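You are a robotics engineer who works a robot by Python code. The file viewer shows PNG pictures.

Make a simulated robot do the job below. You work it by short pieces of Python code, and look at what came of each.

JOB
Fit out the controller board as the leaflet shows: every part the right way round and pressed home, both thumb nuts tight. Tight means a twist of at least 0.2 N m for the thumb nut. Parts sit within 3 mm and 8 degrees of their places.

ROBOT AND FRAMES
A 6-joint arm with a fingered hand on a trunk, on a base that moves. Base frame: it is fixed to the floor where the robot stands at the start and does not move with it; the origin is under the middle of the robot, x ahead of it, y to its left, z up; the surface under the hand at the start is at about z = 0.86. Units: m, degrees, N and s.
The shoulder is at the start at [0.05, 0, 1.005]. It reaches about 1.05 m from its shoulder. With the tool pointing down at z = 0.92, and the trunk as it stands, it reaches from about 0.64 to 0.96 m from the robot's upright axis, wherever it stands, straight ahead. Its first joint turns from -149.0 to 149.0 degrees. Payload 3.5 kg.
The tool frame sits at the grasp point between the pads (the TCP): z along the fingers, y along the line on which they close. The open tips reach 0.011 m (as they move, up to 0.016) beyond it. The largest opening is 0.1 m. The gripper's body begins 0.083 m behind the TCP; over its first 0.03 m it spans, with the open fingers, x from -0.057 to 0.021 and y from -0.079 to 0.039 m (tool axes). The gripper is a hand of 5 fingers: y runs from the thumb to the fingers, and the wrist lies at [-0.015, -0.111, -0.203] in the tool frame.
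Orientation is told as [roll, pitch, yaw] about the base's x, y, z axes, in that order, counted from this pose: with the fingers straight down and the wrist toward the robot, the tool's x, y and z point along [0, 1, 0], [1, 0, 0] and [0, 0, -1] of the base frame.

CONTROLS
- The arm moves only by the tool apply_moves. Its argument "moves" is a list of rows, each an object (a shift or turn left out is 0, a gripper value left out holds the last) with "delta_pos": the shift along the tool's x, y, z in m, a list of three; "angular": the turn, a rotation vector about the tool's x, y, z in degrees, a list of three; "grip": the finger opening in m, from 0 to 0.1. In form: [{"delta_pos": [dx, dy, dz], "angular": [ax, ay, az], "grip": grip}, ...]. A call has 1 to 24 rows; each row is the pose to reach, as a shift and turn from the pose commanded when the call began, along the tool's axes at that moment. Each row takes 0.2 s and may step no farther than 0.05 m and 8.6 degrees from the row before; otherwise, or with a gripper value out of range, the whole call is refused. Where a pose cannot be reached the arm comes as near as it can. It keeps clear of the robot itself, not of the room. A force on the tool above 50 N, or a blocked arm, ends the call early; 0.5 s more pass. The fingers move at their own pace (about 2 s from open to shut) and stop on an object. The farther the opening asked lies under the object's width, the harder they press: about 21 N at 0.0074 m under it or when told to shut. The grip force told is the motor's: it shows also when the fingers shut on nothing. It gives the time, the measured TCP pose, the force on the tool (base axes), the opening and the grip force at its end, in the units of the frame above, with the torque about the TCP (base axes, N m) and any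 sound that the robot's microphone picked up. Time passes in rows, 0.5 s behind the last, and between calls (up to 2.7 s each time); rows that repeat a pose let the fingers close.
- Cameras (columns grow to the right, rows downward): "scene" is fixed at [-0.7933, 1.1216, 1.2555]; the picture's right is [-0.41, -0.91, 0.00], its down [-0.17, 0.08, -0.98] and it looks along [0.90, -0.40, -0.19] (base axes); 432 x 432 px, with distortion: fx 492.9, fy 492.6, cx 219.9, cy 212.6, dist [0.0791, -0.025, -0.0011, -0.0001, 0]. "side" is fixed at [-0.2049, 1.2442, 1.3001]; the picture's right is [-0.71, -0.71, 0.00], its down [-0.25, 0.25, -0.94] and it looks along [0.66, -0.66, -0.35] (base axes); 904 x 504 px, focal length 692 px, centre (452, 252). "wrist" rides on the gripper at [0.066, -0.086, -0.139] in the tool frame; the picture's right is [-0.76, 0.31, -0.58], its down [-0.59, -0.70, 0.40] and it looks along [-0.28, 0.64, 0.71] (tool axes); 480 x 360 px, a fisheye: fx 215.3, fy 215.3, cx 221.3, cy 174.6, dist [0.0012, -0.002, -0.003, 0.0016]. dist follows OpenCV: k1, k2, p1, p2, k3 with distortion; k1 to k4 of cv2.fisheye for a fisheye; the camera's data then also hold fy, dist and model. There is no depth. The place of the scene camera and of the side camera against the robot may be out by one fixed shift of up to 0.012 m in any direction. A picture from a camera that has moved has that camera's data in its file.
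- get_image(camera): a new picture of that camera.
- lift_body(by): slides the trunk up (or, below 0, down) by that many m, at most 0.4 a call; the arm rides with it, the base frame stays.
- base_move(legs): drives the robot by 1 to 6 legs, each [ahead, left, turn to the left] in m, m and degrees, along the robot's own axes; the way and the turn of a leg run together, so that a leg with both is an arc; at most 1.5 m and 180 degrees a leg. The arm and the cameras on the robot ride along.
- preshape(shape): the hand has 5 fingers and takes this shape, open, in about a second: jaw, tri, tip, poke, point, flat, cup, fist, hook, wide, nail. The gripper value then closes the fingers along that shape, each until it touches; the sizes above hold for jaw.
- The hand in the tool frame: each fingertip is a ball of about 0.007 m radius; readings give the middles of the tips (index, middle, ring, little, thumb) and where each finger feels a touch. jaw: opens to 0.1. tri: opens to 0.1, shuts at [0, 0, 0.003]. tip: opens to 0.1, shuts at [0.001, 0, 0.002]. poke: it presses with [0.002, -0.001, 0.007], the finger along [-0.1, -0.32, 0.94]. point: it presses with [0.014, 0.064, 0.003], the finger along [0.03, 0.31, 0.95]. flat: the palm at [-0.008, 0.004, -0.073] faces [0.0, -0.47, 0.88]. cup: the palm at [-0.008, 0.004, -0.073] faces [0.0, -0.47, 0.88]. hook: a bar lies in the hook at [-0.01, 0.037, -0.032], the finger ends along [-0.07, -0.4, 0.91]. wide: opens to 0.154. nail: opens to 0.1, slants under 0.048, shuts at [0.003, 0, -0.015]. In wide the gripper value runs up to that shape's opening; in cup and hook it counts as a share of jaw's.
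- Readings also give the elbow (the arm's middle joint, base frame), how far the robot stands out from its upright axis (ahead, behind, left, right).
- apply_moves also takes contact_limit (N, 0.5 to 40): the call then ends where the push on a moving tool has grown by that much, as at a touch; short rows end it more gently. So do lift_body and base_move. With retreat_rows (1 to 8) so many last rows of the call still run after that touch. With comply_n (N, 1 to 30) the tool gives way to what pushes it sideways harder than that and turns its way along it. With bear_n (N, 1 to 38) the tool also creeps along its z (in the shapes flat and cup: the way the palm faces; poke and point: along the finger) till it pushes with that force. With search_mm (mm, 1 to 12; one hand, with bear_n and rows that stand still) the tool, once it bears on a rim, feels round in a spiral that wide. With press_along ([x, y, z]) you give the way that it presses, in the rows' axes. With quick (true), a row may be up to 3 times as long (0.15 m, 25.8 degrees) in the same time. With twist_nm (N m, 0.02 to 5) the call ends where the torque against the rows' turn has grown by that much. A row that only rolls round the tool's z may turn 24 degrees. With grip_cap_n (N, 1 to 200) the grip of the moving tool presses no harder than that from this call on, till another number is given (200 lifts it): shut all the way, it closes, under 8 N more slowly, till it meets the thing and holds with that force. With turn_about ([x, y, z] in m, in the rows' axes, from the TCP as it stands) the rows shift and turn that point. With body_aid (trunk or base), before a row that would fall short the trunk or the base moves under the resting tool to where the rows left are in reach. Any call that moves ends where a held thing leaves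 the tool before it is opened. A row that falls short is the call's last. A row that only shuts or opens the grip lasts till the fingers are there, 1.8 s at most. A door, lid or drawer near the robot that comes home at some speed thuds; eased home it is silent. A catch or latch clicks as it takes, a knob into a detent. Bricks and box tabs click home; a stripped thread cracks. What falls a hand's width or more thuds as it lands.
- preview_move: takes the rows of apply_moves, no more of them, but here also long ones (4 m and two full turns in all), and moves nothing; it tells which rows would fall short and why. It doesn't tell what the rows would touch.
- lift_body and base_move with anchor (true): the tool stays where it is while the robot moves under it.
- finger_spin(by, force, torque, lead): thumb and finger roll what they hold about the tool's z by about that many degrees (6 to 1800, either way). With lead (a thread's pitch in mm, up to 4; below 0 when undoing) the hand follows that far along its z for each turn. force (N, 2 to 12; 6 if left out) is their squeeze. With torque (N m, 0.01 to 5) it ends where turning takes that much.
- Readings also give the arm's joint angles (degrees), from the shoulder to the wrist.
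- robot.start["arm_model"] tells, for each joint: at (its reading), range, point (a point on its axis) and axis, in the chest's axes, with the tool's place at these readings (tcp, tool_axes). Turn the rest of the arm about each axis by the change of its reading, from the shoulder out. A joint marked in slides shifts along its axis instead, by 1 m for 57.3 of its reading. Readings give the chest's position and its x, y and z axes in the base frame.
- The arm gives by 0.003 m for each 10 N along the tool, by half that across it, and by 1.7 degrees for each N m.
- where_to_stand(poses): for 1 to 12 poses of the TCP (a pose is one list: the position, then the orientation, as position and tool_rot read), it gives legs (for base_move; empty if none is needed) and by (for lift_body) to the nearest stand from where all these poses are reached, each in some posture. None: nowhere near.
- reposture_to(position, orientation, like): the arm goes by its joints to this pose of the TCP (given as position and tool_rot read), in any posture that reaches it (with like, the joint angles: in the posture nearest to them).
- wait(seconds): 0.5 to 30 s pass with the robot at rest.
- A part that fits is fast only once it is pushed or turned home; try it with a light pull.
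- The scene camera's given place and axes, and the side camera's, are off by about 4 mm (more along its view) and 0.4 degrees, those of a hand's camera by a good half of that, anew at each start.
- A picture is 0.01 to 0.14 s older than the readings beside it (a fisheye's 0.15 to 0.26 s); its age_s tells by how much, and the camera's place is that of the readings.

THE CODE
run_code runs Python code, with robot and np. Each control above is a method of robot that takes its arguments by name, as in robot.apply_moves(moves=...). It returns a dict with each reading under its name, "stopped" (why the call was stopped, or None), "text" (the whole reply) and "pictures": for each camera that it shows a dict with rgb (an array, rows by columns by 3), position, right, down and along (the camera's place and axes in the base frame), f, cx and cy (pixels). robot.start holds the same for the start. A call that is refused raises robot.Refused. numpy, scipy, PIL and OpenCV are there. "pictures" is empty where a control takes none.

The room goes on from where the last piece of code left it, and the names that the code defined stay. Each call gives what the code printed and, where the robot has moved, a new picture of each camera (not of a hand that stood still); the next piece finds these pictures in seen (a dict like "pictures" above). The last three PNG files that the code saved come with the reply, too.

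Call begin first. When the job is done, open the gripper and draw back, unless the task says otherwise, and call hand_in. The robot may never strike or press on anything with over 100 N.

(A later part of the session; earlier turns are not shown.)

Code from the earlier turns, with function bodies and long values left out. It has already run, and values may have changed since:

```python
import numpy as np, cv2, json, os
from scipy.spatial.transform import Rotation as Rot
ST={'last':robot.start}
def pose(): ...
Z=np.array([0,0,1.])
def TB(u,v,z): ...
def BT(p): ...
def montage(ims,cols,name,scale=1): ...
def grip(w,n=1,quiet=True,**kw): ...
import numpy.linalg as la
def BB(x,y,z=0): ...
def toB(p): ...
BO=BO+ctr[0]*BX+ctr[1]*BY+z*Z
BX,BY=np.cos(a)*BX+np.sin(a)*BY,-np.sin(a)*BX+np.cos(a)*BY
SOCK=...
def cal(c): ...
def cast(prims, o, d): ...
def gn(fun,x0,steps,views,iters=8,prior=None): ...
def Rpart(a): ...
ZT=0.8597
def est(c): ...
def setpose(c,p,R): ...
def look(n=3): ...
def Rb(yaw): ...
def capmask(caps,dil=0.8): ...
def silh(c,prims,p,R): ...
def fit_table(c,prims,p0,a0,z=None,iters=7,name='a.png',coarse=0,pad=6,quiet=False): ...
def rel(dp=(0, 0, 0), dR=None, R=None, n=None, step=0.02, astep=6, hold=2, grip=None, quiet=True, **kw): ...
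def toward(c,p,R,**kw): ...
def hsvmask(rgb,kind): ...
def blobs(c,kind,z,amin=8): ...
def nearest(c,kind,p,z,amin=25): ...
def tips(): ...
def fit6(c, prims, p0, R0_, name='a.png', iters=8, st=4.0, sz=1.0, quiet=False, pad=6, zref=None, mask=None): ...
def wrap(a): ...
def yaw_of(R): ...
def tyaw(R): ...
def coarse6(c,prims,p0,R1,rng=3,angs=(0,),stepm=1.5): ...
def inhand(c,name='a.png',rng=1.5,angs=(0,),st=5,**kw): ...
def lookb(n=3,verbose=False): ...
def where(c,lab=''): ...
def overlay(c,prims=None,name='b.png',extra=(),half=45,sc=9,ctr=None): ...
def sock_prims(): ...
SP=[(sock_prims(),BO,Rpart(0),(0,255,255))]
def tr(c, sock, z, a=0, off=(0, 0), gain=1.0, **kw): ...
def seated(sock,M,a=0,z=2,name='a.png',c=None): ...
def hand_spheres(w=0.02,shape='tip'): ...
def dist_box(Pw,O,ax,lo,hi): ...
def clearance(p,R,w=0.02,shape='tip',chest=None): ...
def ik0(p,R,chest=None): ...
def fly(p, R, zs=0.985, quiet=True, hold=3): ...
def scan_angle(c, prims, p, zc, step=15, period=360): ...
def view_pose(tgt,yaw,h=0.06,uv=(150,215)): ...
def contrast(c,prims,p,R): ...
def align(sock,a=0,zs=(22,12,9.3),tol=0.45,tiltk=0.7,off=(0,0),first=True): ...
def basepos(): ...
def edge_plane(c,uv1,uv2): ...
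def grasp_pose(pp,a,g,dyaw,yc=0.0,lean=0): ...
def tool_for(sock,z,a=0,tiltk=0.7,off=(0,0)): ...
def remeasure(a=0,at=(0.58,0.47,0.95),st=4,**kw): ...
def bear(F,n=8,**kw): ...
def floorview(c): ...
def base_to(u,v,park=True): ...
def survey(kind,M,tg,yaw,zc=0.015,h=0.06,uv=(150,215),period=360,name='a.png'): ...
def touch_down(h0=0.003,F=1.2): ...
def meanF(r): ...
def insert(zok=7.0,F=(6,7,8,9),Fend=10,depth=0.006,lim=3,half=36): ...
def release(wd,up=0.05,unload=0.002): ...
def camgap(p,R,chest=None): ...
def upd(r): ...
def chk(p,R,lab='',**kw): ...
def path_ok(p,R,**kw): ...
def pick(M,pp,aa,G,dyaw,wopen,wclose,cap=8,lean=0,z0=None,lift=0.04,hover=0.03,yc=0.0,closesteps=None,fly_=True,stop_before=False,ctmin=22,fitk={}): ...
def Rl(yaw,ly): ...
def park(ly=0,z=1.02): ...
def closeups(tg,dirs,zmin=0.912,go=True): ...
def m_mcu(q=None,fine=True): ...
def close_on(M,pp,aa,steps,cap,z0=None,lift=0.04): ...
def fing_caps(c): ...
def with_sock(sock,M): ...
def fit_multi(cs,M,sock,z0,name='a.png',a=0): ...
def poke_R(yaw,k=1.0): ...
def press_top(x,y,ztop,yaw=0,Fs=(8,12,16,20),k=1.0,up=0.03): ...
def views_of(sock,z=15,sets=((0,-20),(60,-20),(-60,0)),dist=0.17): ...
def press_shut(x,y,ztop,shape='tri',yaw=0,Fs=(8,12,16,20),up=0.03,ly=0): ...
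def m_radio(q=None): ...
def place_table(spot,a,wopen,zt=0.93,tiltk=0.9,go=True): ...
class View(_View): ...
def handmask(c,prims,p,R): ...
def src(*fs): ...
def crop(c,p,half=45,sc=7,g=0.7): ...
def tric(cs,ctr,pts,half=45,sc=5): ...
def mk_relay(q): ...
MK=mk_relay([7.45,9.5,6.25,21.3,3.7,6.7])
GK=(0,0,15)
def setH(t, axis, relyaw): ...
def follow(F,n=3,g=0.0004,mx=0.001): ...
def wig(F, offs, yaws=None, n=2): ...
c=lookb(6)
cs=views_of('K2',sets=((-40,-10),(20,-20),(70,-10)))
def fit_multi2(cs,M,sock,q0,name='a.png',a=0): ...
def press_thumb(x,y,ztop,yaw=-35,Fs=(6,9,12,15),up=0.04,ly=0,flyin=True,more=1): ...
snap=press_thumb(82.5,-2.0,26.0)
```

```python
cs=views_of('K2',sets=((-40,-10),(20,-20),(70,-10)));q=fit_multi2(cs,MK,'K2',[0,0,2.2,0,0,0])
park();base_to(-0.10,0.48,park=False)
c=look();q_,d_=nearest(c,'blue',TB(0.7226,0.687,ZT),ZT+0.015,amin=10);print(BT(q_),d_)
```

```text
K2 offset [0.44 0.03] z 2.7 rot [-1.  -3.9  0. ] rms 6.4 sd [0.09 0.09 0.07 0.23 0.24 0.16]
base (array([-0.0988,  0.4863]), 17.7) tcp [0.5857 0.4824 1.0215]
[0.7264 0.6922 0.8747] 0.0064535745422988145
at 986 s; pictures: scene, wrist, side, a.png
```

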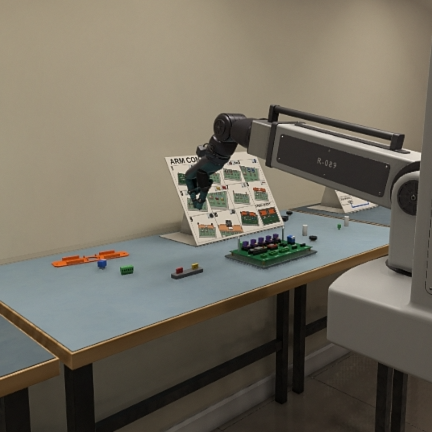

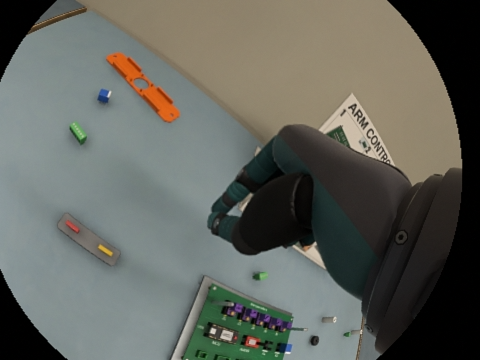

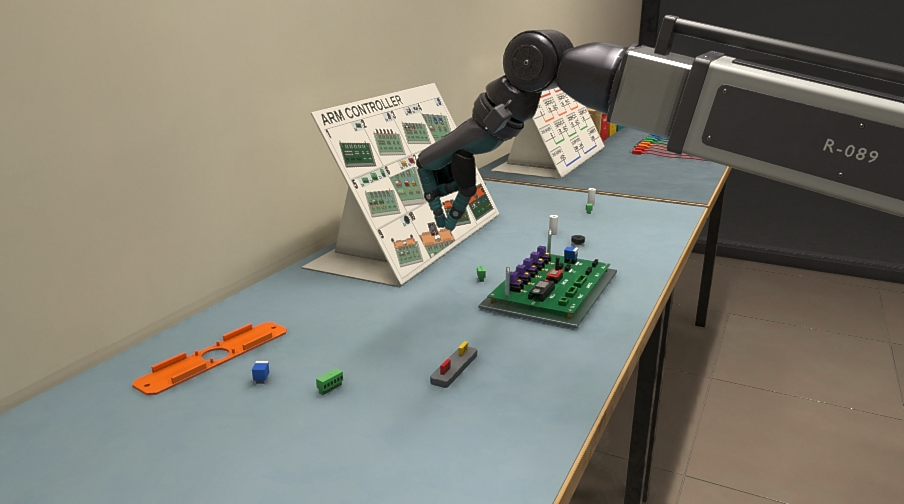

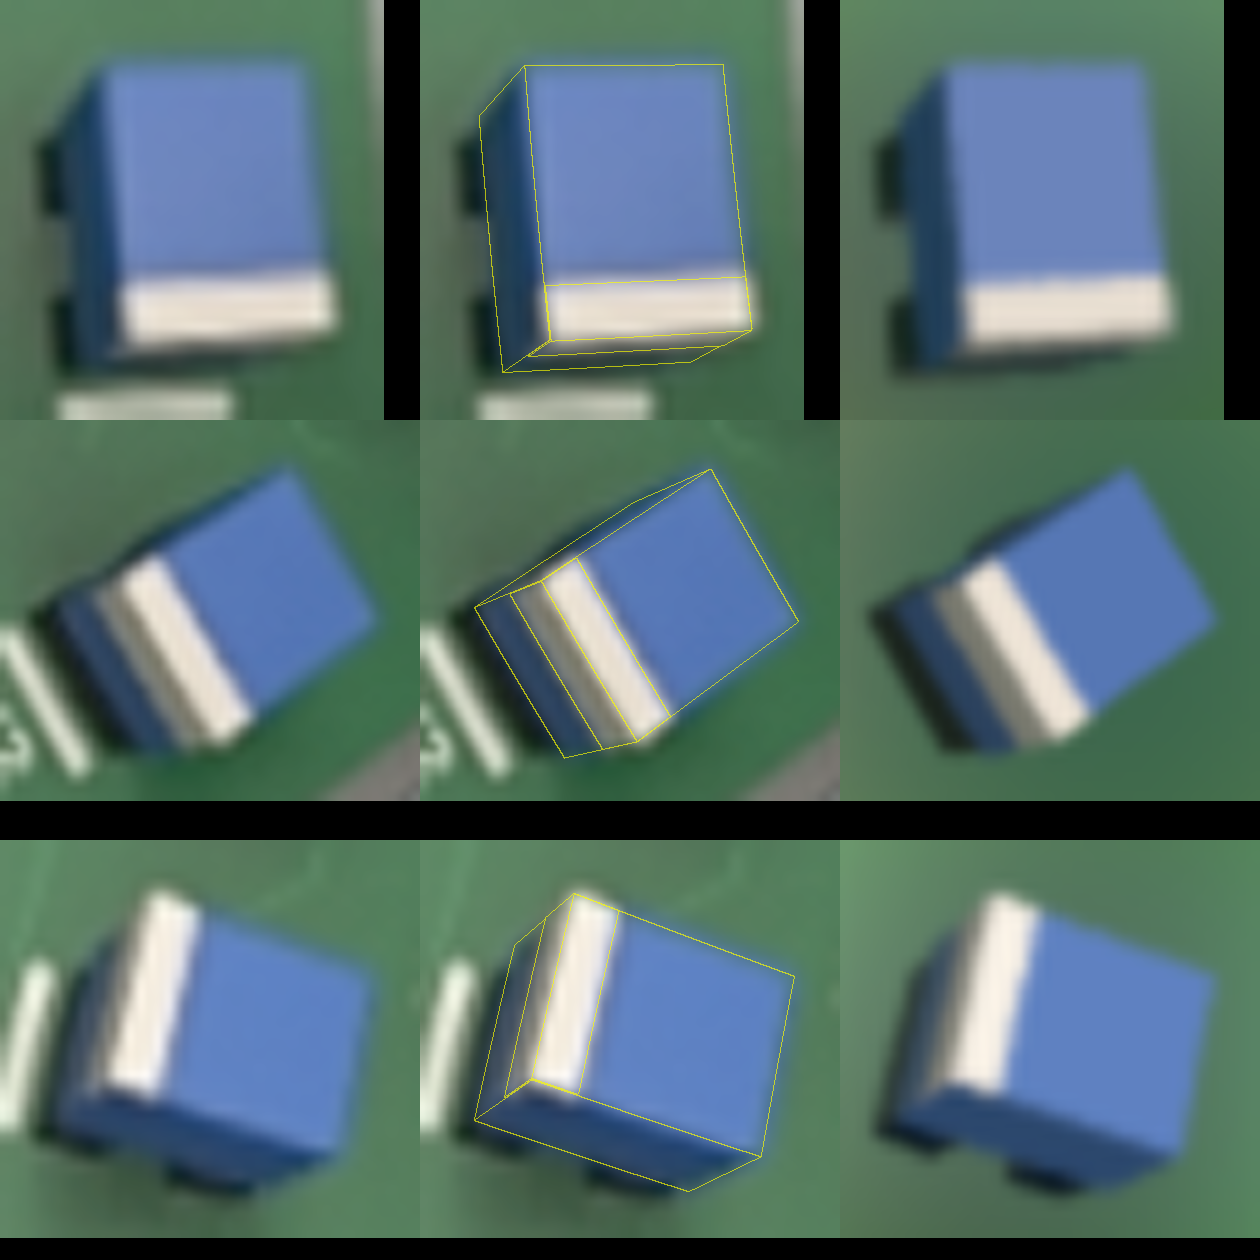

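```python
grip(0.03,1,grip_cap_n=8)
pK1,aK1=survey('blue',MK,TB(0.7264,0.6922,ZT+0.01),30,h=0.07)
for dy in(0,-90):
    pg,Rg=grasp_pose(pK1,aK1,GK,dy,lean=(0,-15));chk(pg,Rg,'pick %d'%dy,shape='tip',w=0.03)
```

```text
tcp [0.753 0.661 0.93 ] yaw 30 q [-10.  91.   0.  14.  15. -56. -26.] margin 47 {'leaf': 0.224, 'wall': 0.144, 'stud': 0.2605} camgap 0.109
[0.7273 0.6913 0.8747] 0.001273553222750441
scan [(np.float64(9.0), 120), (np.float64(10.3), 105), (np.float64(12.7), 135), (np.float64(14.5), 30), (np.float64(15.0), -150)]
fit [0.7284 0.69   0.8597] a 115.8 rms 4.2 sd [0.04 0.04 0.27] in tool mm [34.8 -7.1 70.1]
pick 0 tcp [0.729 0.69  0.878] yaw 116 q [  -8.   87.    0.   18.   40.  -88. -117.] margin 9 {'leaf': 0.156, 'wall': 0.15, 'stud': 0.2178} camgap 0.09
pick -90 tcp [0.728 0.69  0.878] yaw 26 q [-17.  86.   0.  12.  -8. -47. -11.] margin 48 {'leaf': 0.28, 'wall': 0.18, 'stud': 0.2816} camgap 0.11
at 992 s; pictures: scene, wrist, side, a.png
```

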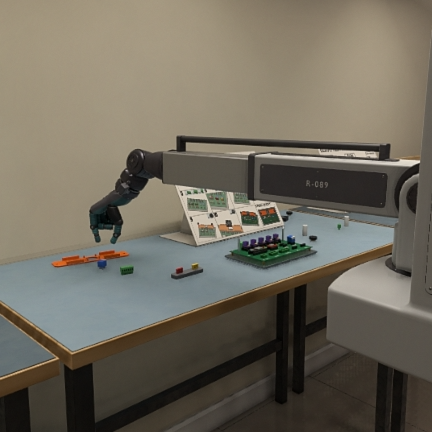

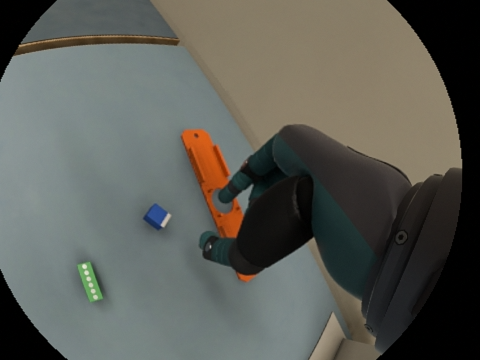

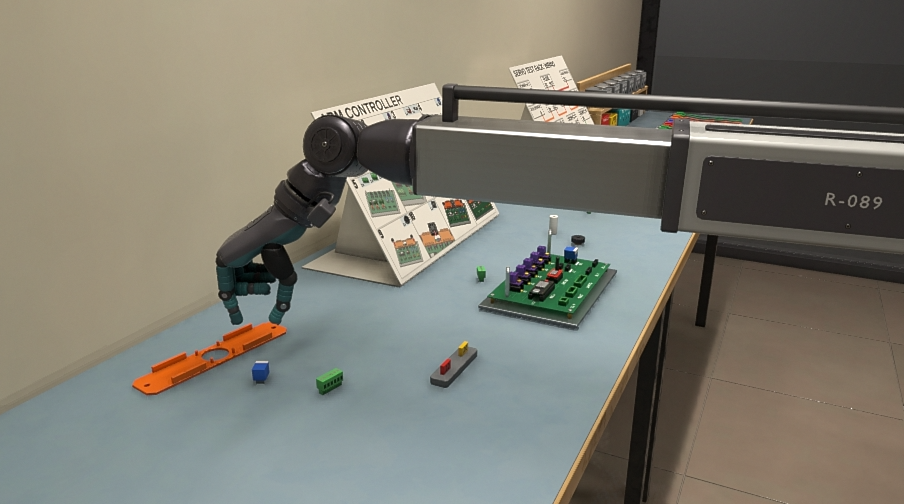

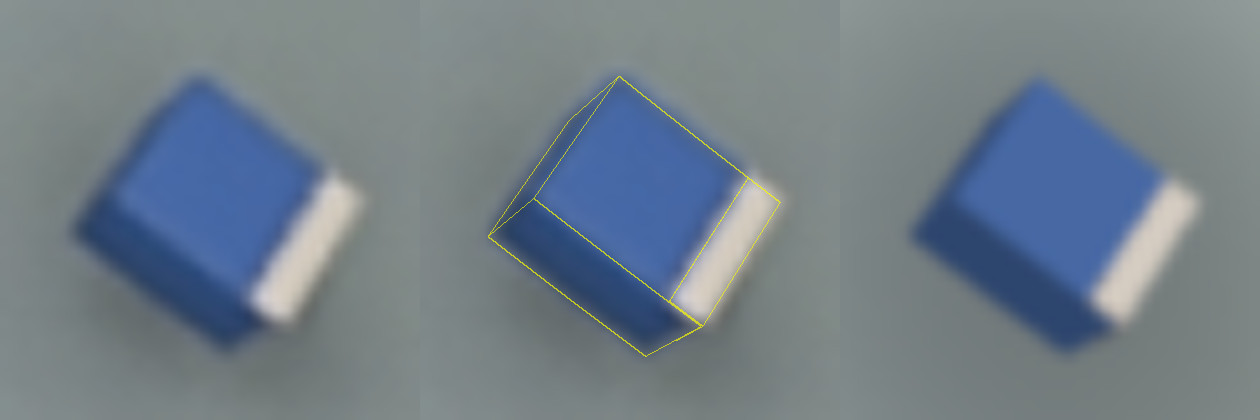

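```python
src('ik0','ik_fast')
ch=np.array(ST['last']['chest position']);b,_=basepos()
pg,Rg=grasp_pose(pK1,aK1,GK,0,lean=(0,-15))
for bu,bv in[(-0.1,0.486),(-0.03,0.486),(-0.03,0.40),(0,0.35)]:
    c2=ch+TB(bu-b[0],bv-b[1],0)
    for dz in(0,0.09): chk(pg+dz*Z,Rg,str((bu,bv)),chest=c2,shape='tip',w=0.03)
```

```text
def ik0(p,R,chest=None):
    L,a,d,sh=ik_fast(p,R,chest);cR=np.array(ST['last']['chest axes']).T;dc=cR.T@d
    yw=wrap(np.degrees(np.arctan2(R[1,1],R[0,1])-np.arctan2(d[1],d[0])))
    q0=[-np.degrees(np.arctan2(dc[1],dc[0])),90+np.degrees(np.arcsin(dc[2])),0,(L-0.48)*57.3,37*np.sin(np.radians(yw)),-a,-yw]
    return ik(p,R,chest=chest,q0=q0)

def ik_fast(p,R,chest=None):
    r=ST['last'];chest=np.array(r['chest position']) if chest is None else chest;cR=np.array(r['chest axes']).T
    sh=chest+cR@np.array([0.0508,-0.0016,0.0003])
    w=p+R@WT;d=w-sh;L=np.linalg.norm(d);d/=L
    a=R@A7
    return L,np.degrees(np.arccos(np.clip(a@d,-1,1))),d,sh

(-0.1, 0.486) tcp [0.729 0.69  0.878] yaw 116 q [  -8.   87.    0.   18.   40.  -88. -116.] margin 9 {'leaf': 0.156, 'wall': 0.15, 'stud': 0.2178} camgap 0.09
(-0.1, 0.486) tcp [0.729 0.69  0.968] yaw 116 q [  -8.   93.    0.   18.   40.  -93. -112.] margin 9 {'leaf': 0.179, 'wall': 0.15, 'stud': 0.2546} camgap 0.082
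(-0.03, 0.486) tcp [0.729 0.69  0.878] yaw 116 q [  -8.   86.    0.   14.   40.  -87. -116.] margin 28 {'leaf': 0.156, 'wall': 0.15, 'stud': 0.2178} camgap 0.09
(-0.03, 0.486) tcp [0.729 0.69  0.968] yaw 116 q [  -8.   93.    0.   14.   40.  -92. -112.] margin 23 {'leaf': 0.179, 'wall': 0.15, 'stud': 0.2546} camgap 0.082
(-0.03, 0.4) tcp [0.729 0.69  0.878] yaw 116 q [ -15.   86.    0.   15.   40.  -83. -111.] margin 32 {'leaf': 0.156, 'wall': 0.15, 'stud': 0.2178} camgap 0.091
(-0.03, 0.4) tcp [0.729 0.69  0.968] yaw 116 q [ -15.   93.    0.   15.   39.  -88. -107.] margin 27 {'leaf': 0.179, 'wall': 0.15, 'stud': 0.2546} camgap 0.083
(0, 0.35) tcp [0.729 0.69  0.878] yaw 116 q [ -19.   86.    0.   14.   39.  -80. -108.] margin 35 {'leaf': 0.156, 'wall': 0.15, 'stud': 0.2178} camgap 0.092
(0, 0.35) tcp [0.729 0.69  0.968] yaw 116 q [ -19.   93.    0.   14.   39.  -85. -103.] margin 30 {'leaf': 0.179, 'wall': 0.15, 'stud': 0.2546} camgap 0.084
at 992 s; pictures: none, as the robot has not moved
```

```python
fly(TB(0.66,0.62,0.985),Rl(40,-15),zs=0.97)
fly(pg+0.045*Z,Rg,zs=0.96)
pp,aa=pick(MK,pK1,aK1,GK,0,0.032,0.011,cap=8,lean=(0,-15),fly_=False,stop_before=True);tips()
```

```text
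hover 0 [0.7283 0.6912 0.8597] 115.1 contrast 67
 hover 1 [0.7293 0.6902 0.8597] 115.2 contrast 79
 hover 2 [0.7276 0.6895 0.8597] 115.2 contrast 39
  err [ 0.4 -0.8  0.8] -0.0
 hover 3 [0.7279 0.6913 0.8597] 114.1 contrast 41
  err [-0.6  0.1  0.4] -1.0
  w 0.0278 F 0.0 idx [ 0.1 23.   4.1] mid [ -8.3 -11.7 -33.3] th [  0.5 -24.    3.1] touch None
at 1003 s; pictures: scene, wrist, side, a.png
```

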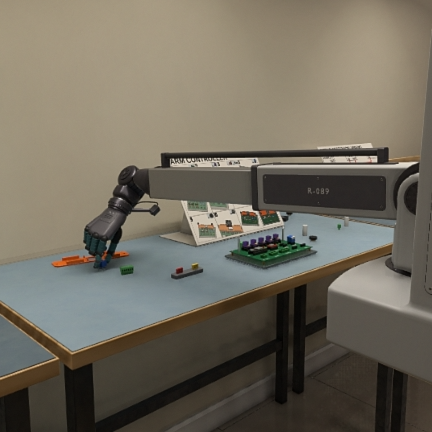

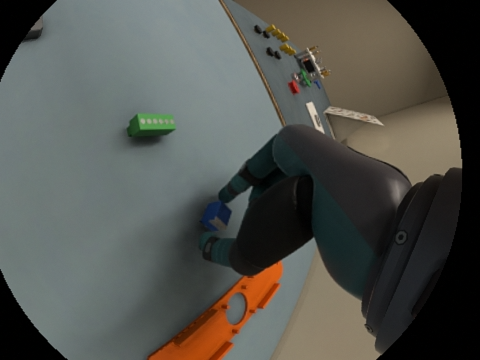

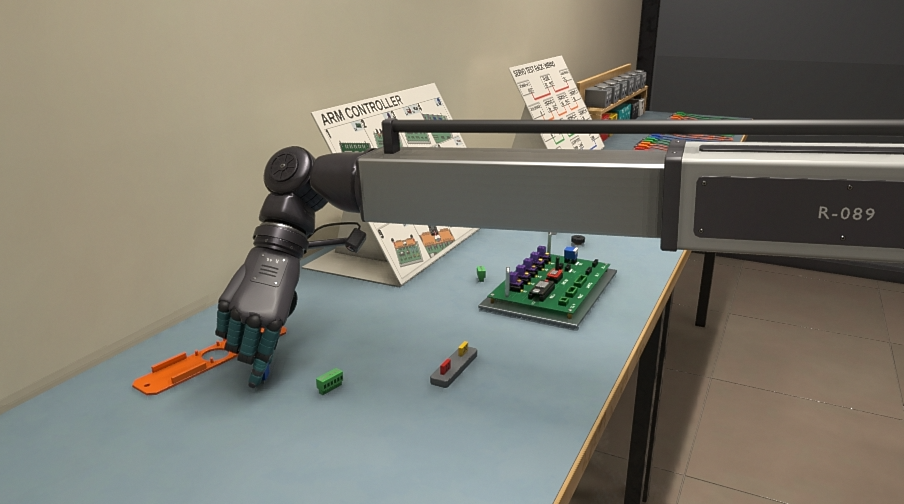

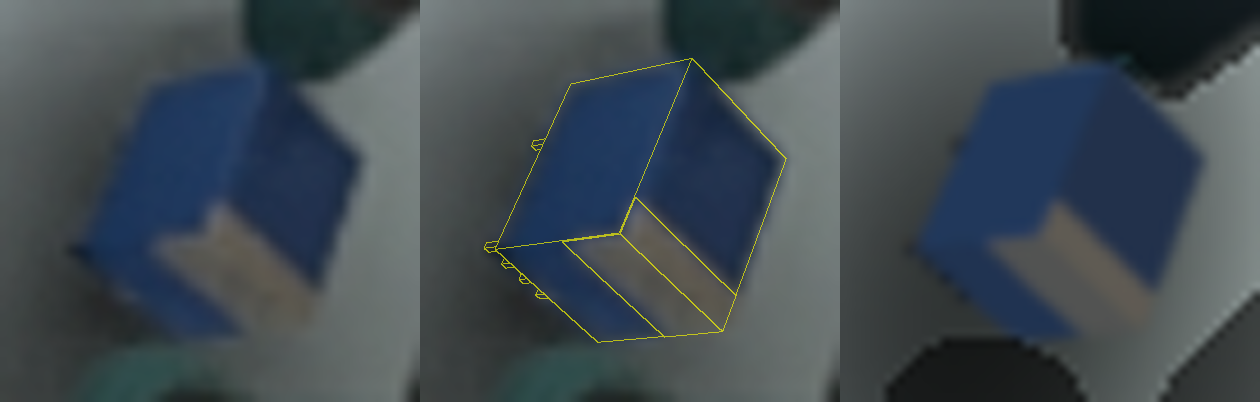

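```python
c=close_on(MK,pp,aa,[0.019,0.011],8,lift=0.04)
fly(TB(0.64,0.60,0.985),Rl(20,-15),zs=0.96);tips();c=look(6);inhand(c,rng=1.5,st=4,name='a.png')
park(-15);base_to(-0.13,0.02,park=False)
pt,Rt=tool_for('K1',2,0,0.9);chk(pt,Rt,'home',shape='tip',w=0.028)
```

```text
w 0.0187 F 8.2 idx [ 1.5 14.1  2.9] mid [ -8.3 -15.8 -48.8] th [ -0.3 -14.2   2.6] touch [[1.4, 11.8, 2.7], None, None, None, [-0.1, -9.3, 3.0]]
fit6 in tool [ 5.6  0.5 17. ] axis in tool deg [-15.    2.3] a 116.2 rel yaw -1.1 rms 3.1 sd [0.11 0.14 0.08 0.53 0.57 0.54]
  w 0.0188 F 7.5 idx [ 1.5 14.1  2.9] mid [ -8.3 -15.8 -48.8] th [  1.3 -14.    2.5] touch [[0.7, 10.8, 3.1], None, None, None, [1.0, -8.2, 3.2]]
fit6 in tool [ 5.8  1.6 16.9] axis in tool deg [-14.8  -0. ] a 112.9 rel yaw 2.2 rms 2.7 sd [0.04 0.1  0.06 0.3  0.27 0.27]
  w 0.0195 F 8.5 idx [ 2.3 17.1  3.5] mid [ -8.3 -15.8 -48.8] th [ -0.2 -11.9   3.8] touch [[0.6, 12.3, 3.8], None, None, None, [-0.2, -7.2, 2.1]]
fit6 in tool [ 5.1  2.5 17.4] axis in tool deg [-13.5   2.1] a 22.0 rel yaw -2.0 rms 3.2 sd [0.08 0.04 0.06 0.26 0.26 0.24]
base (array([-0.126 ,  0.0138]), 17.3) tcp [0.5502 0.0172 1.0187]
home tcp [0.498 0.231 0.9  ] yaw -2 q [-30.  87.   0.   2. -34. -61.  36.] margin 25 {'leaf': 0.196, 'wall': 0.416, 'stud': 0.0282} camgap 0.11
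at 1018 s; pictures: scene, wrist, side, b.png, c.png, a.png
```

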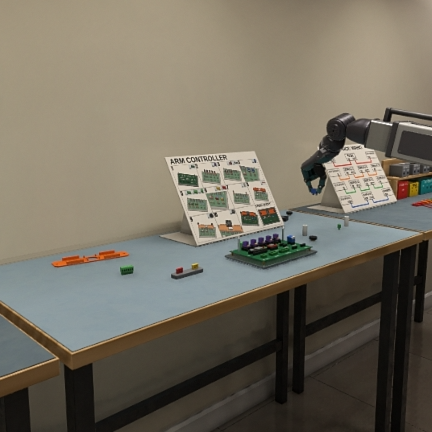

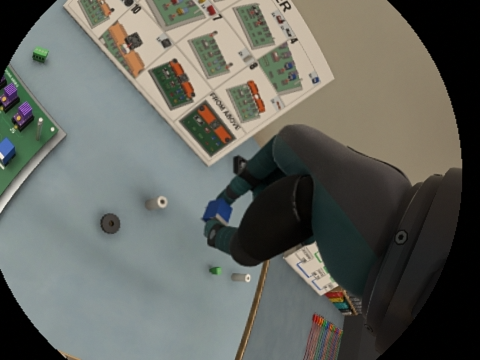

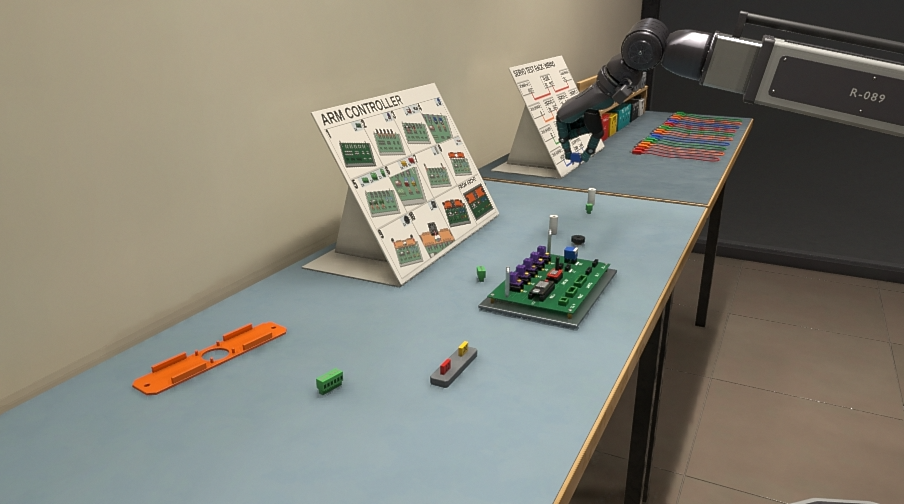

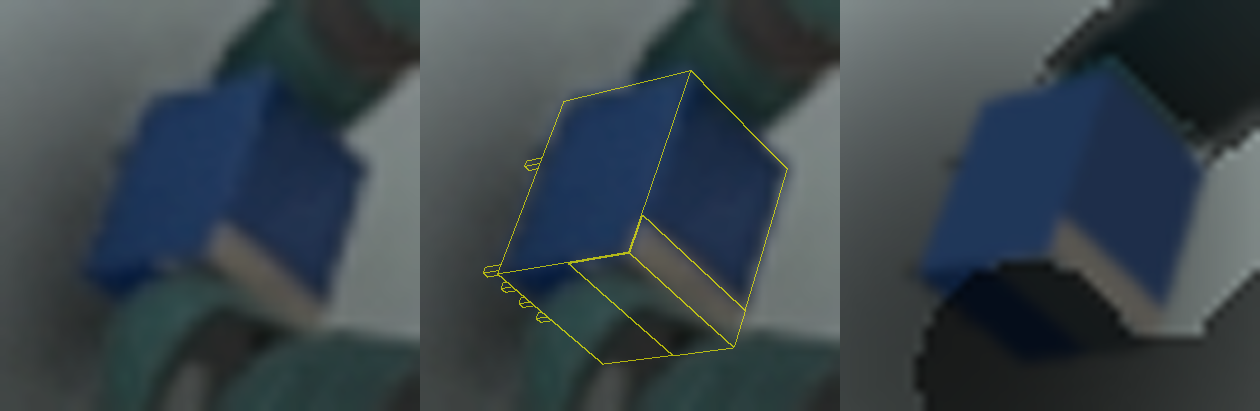

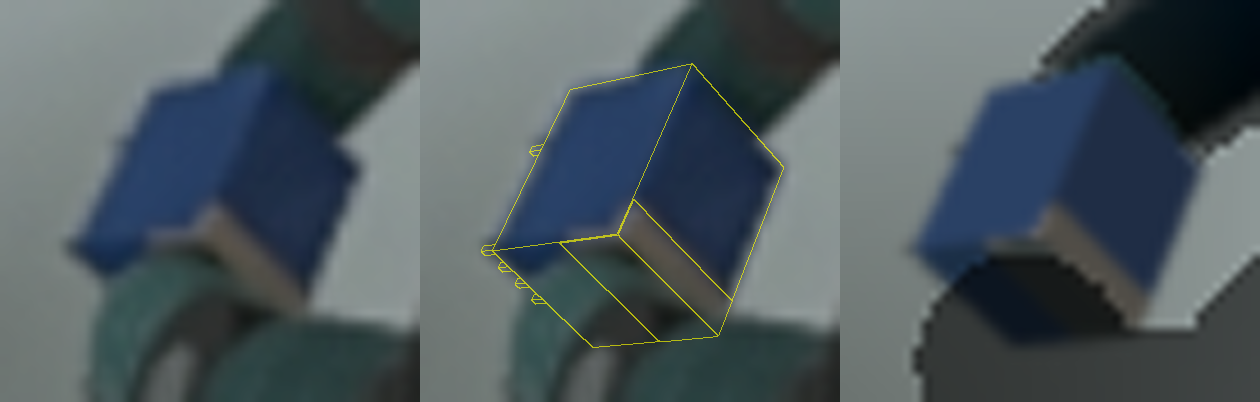

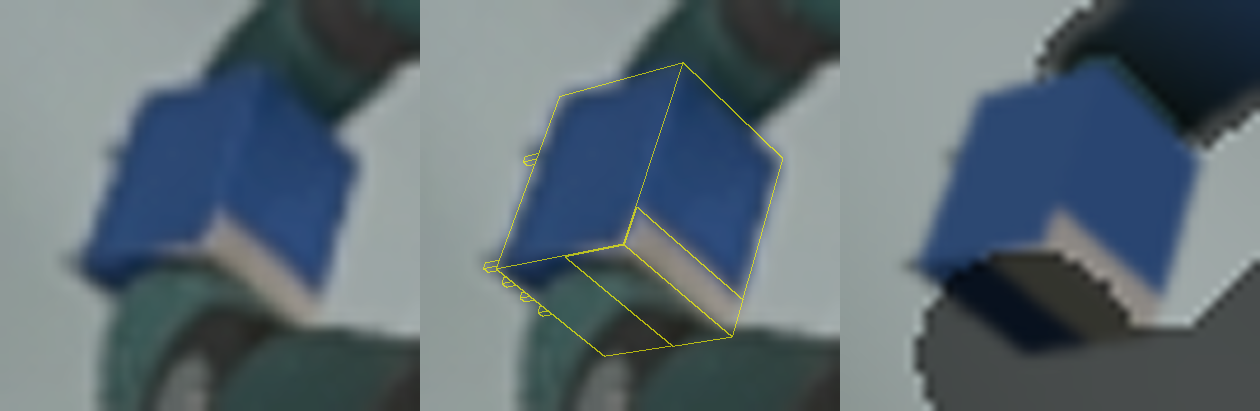

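```python
pt,Rt=tool_for('K1',60,0,0.9);fly(TB(0.43,0.36,0.95),Rt,zs=0.985)
for k in range(2):
    upd(robot.wait(seconds=1));tips();c=look(6);inhand(c,rng=1.5,st=4)
c=align('K1',tiltk=0.9,zs=(30,13,9.8));tips();overlay(c,extra=SP,half=36)
```

```text
w 0.0201 F 7.8 idx [-0.2 17.3  3.2] mid [ -8.3 -15.8 -48.8] th [  0.5 -12.    1.6] touch [[-0.9, 12.3, 3.0], None, None, None, [0.1, -6.4, 1.8]]
fit6 in tool [ 5.3  2.9 17.3] axis in tool deg [-16.6   2.6] a -0.1 rel yaw -1.5 rms 8.1 sd [0.27 0.2  0.18 0.87 0.72 0.88]
  w 0.0201 F 8.1 idx [-0.2 17.3  3.2] mid [ -8.3 -15.8 -48.8] th [  0.5 -12.    1.6] touch [[0.1, 12.1, 3.2], None, None, None, [0.0, -7.8, 2.0]]
fit6 in tool [ 5.   2.8 17.4] axis in tool deg [-15.4   3. ] a -0.9 rel yaw -0.7 rms 8.0 sd [0.25 0.18 0.18 0.89 0.69 0.85]
 part at [45.66 -2.13 30.83] a 0.5 tilt [0.  0.2]
 part at [45.58 -3.09 13.54] a 0.0 tilt [-0.   0.2]
 part at [46.37 -4.28 10.  ] a -0.0 tilt [-0.1  0.1]
 part at [46.37 -4.27 10.13] a -0.0 tilt [-0.1  0.1]
 part at [46.14 -4.12  9.09] a -0.0 tilt [-0.1  0.1]
  w 0.0201 F 8.0 idx [-0.2 17.3  3.2] mid [ -8.3 -15.8 -48.8] th [  0.5 -12.    1.6] touch [[0.3, 13.4, 3.0], None, None, None, [0.1, -6.6, 2.1]]
at 1033 s; pictures: scene, wrist, side, a.png, b.png
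```

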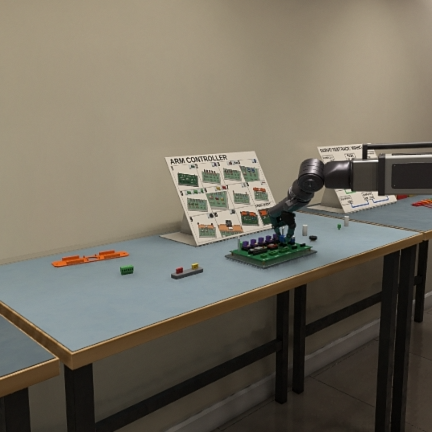

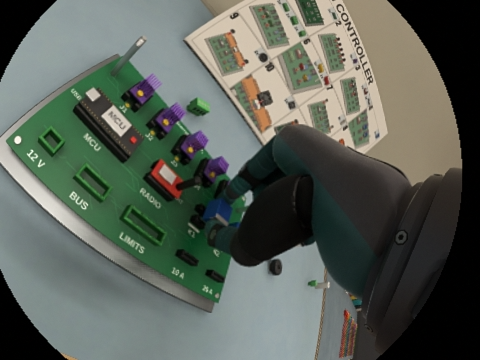

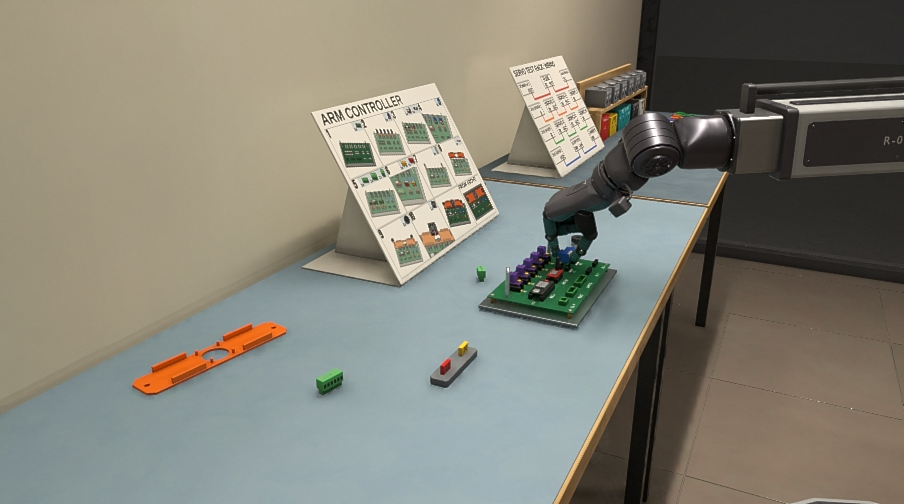

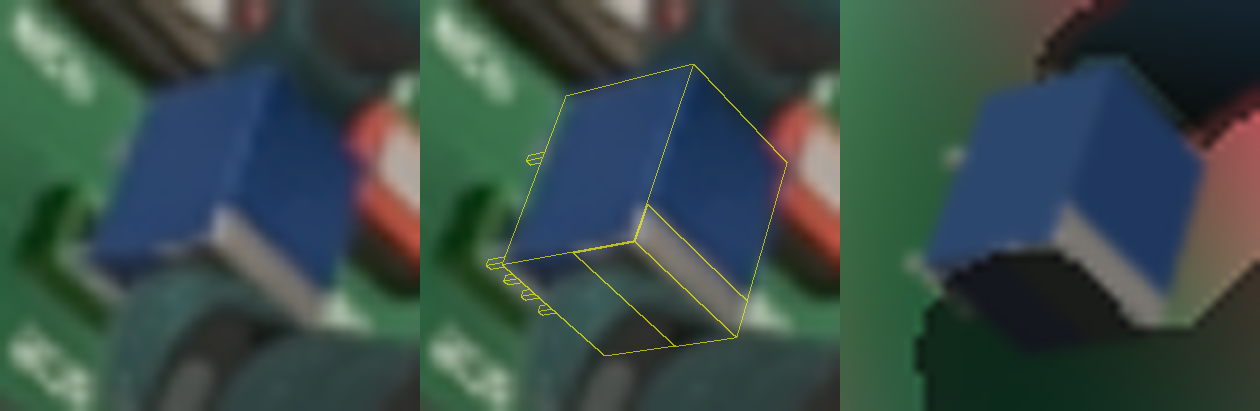

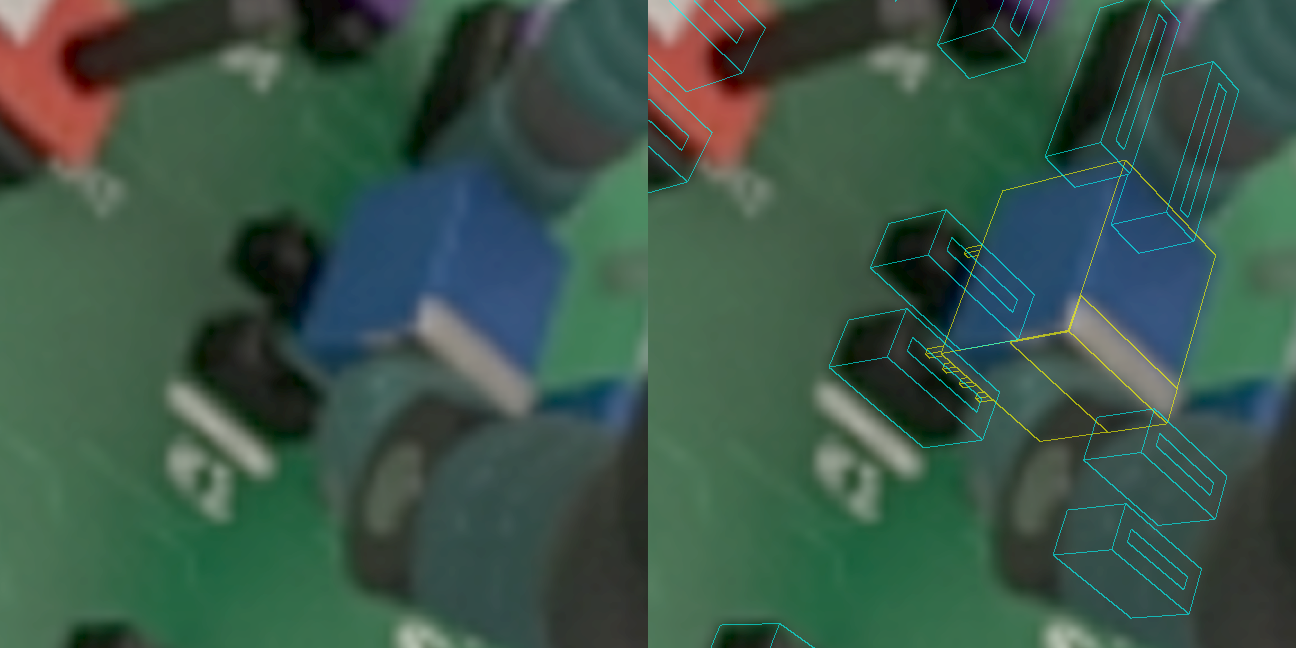

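```python
def seat(Fs=(3,4.5,5.5,6),depth=0.004):
    r=rel([0,0,-depth],step=0.001,hold=3,contact_limit=2.5,quiet=True) ;c=lookb();where(c,'touch')
    if 'heard' in r['text']: return True
    for F in Fs:
        r=wig(F,[(0,0)],n=9);c=lookb();q=where(c,'F %g'%F)
        if 'heard' in r['text']: return True
        r=upd(robot.wait(seconds=0.8));f=meanF(r);fl=f*[1,1,0];print('    force',BT(f).round(1))
        if 'heard' in r['text']: return True
        if la.norm(fl)>0.8:
            r=rel(fl/la.norm(fl)*min(0.001,0.0004*la.norm(fl)),hold=2)
            if 'heard' in r['text']: return True
    return False
snap=seat();print(snap);tips();c=lookb(6);q=fit_multi2([c],MK,'K1',[0,0,2.5 if snap else 6,0,0,0])
```

```text
time_s=1034.2 position=[0.3964, 0.3787, 0.9052] tool_rot=[-15.7, -2.9, 18.0] wrist_force=[1.6, -0.1, 1.4] ft_torque=[0.02, -0.01, -0.02] width=0.02 grasp_force=8.3 joint angles=[-30.5, 87.1, 0.0, 2.4, -35.2, -61.0, 35.1] STOPPED:stopped in row 5: the force on the tool changed by as much as was asked; the commanded pose now lies on the row's line, as far along as the tool got | touch: [[0.0002, 0.013, 0.0025], -, -, -, [0.0003, -0.0064, 0.0016]] | joints allow a turn about the tool's z of: [90.0, -100.0] | stopped in row 5: the force on the tool changed by as much as was asked; the commanded pose now lies on the row's line, as far along as the tool got
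touch part at [45.44 -4.22  6.85] a -0.1 tilt [-0.1  0.1]
F 3 part at [45.56 -4.21  6.29] a -0.0 tilt [-0.1  0.1]
    force [0.3 0.  2.9]
F 4.5 part at [45.48 -4.21  5.84] a -0.0 tilt [-0.1  0.1]
    force [ 0.6 -0.3  4.7]
F 5.5 part at [45.47 -4.21  5.81] a -0.0 tilt [-0.1  0.1]
    force [ 0.6 -0.2  4.5]
F 6 part at [45.51 -4.33  4.73] a 0.1 tilt [0. 0.]
    force [-0.4  0.3  5.5]
False
  w 0.0208 F 7.9 idx [-0.2 17.3  3.2] mid [ -8.3 -15.8 -48.8] th [ -0.1 -11.8   1.9] touch [[0.2, 12.0, 1.8], None, None, None, [0.2, -7.6, 2.3]]
K1 offset [ 1.04 -1.22] z 6.46 rot [-1.7 -7.3 -2.4] rms 3.4 sd [0.23 0.25 0.2  0.47 0.52 0.51]
at 1045 s; pictures: scene, wrist, side, a.png
```

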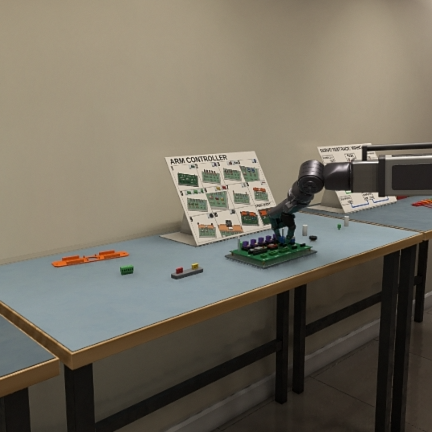

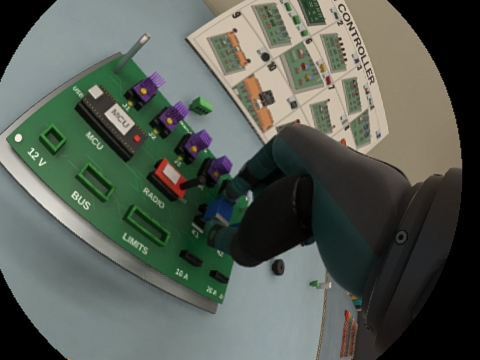

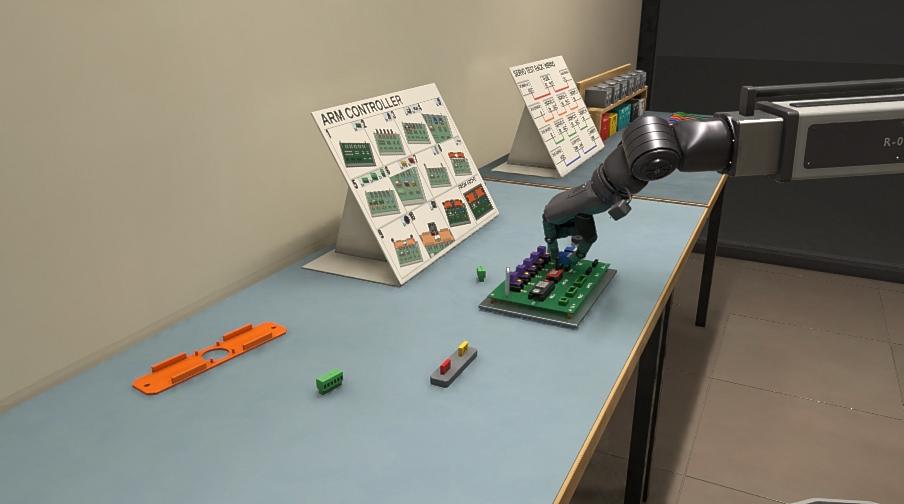

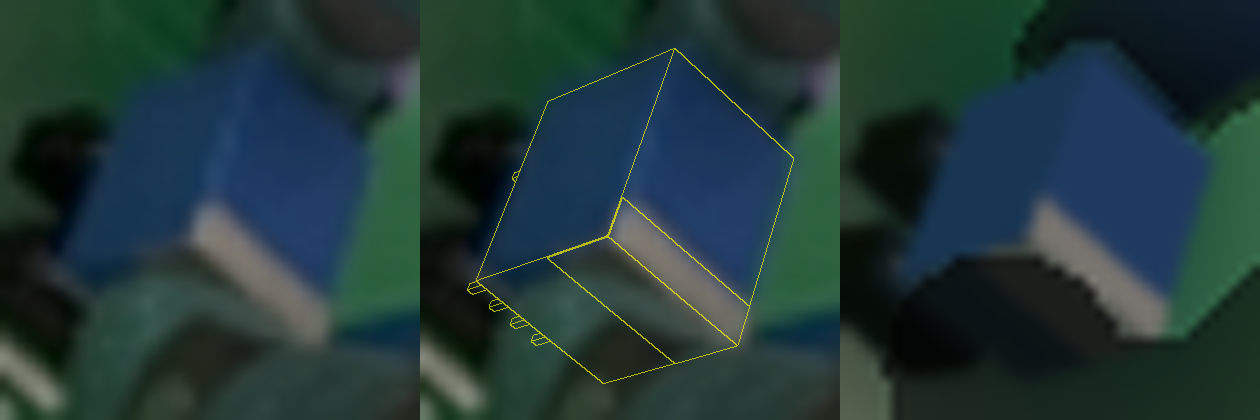

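```python
release(0.028,up=0.06)
cs=views_of('K1',sets=((-40,-10),(20,-20),(70,-10)));q=fit_multi2(cs,MK,'K1',[0.3,0,5.5,-1,-6,0])
```

```text
w 0.0264 F 0.2 idx [ 0.4 20.5  4.1] mid [ -8.8 -12.5 -32.6] th [ -0.2 -22.2   2.9] touch None
K1 offset [0.3 0. ] z 6.31 rot [ 1.5 -3.3 -0.3] rms 6.6 sd [0.09 0.09 0.06 0.23 0.26 0.15]
at 1064 s; pictures: scene, wrist, side, a.png
```

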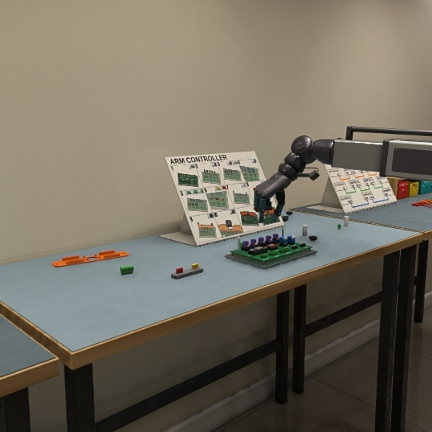

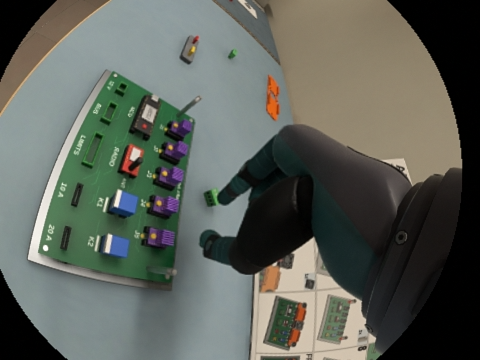

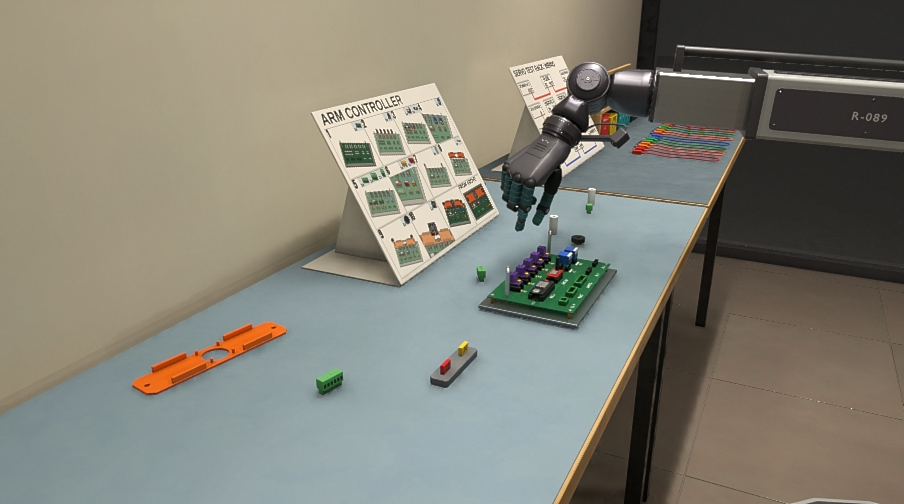

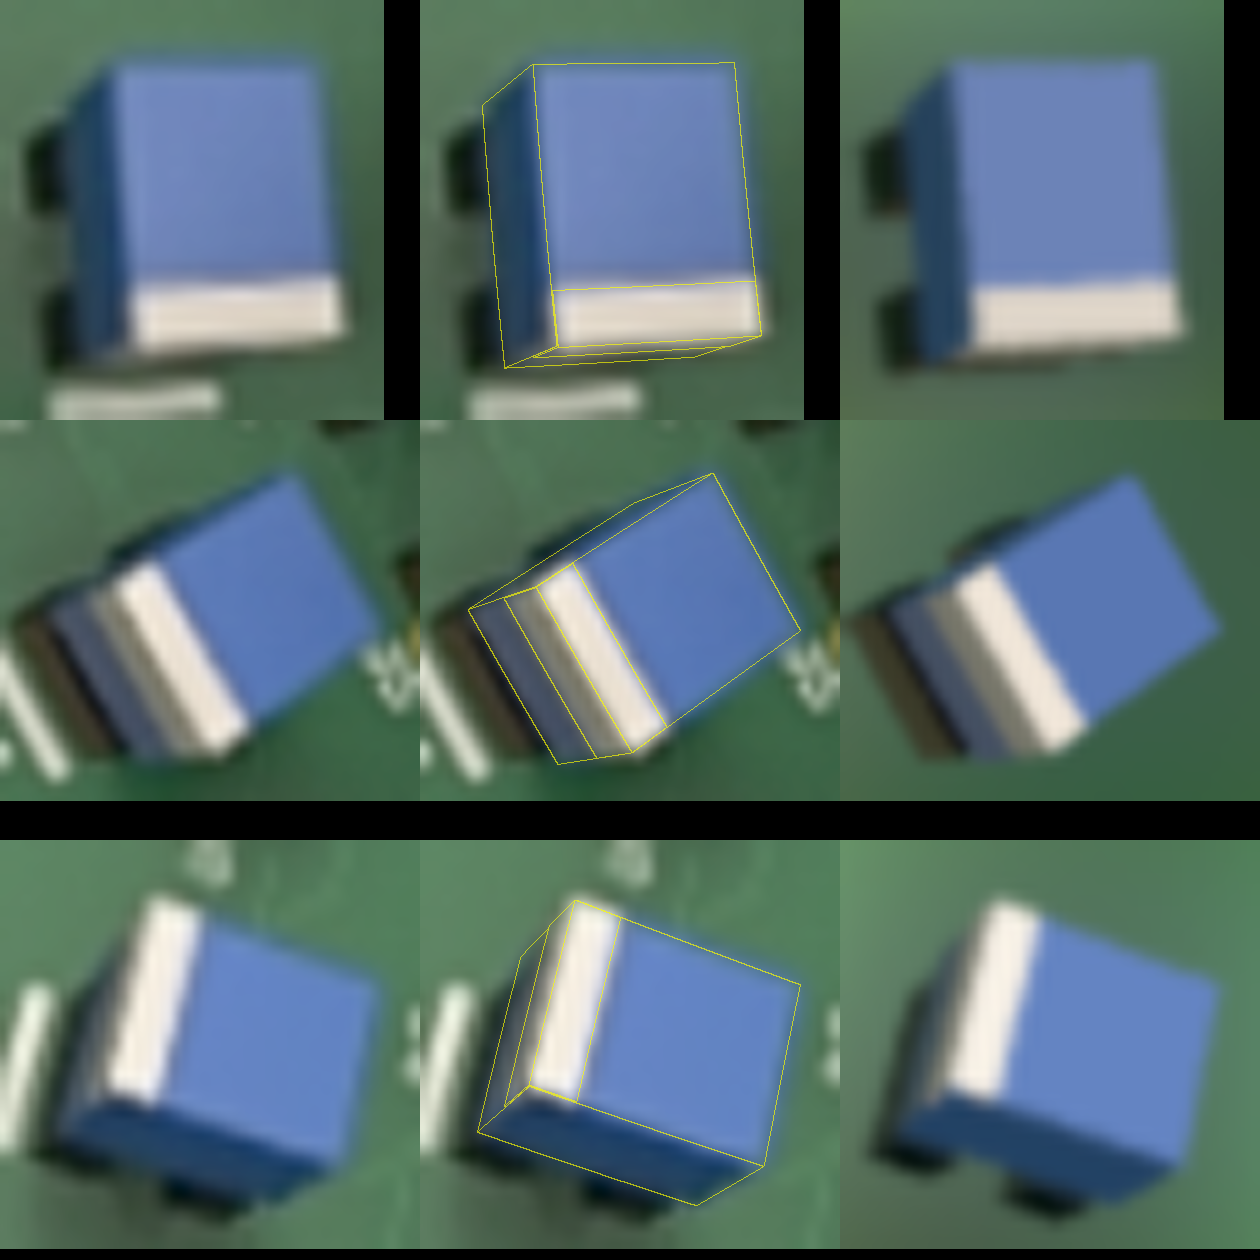

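```python
snap=press_thumb(46.6,-4.4,27.6,yaw=-25,Fs=(6,8,10,12,14),more=1);print(snap)
snap2=press_thumb(85.0,-4.6,24.2,yaw=-35,Fs=(6,10,13));print(snap2)
cs=views_of((64,-4),sets=((-40,-10),(20,-20),(70,-10)))
q=fit_multi2(cs,MK,'K1',[0,0,2.3,0,0,0]);q=fit_multi2(cs,MK,'K2',[0,0,2.3,0,0,0],name='b.png')
```

```text
w 0.0 F 8.5 idx [1.7 4.2 0.7] mid [ -8.8 -12.  -39.5] th [ 0.7 -5.6  2.8] touch None
touch at [47.4 -5.2 27.5]
6 [47.3 -5.3 26.8] [-0.2  0.8  5.4]
8 [46.7 -5.3 26. ] [-0.4  1.2  7.3]
10 [46.8 -5.3 25.6] [-0.3  1.3  9.7]
   HEARD at 1089.8 ['heard: snap']
12 [47.2 -5.2 22.8] [-0.7  0.6 10.2]
14 [47.  -5.6 22.7] [-1.1 -0.3 13.6]
  w 0.0 F 8.1 idx [1.9 6.5 1.4] mid [ -7.1 -15.  -48.3] th [-1.3 -4.4  2. ] touch [None, None, None, None, [2.0, -2.7, 7.7]]
True
  w 0.0 F 8.4 idx [2.2 4.8 1.1] mid [ -7.1 -15.  -48.3] th [ 0.  -5.1  2.8] touch None
time_s=1103.7 position=[0.4168, 0.3413, 0.9171] tool_rot=[0.1, 0.0, -16.2] wrist_force=[0.5, -0.4, 0.6] ft_torque=[0.03, 0.03, 0.0] width=0.0 grasp_force=7.9 joint angles=[-25.8, 89.4, 0.0, 3.0, -32.9, -71.7, 65.1] STOPPED:stopped in row 6: the force on the tool changed by as much as was asked; the commanded pose now lies on the row's line, as far along as the tool got | joints allow a turn about the tool's z of: [70.0, -180.0] | stopped in row 6: the force on the tool changed by as much as was asked; the commanded pose now lies on the row's line, as far along as the tool got
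touch at [84.7 -4.5 23.9]
6 [84.7 -4.4 23.5] [-0.4  0.   5.6]
10 [84.5 -4.9 23.2] [-1.   0.3  9.5]
13 [84.5 -4.6 23.1] [-2.2  1.1 12.8]
  w 0.0 F 8.3 idx [2.2 4.8 1.1] mid [ -9.4 -14.5 -48.2] th [-1.3 -3.7  2.5] touch [None, None, None, None, [2.1, -4.1, 8.4]]
False
K1 offset [-0.03  0.03] z 2.13 rot [-0.1  0.4  0.3] rms 6.6 sd [0.1  0.1  0.06 0.27 0.28 0.16]
K2 offset [0.64 0.02] z 2.21 rot [-0.9 -0.5  0.2] rms 7.2 sd [0.11 0.1  0.08 0.28 0.32 0.19]
at 1124 s; pictures: scene, wrist, side, a.png, b.png
```

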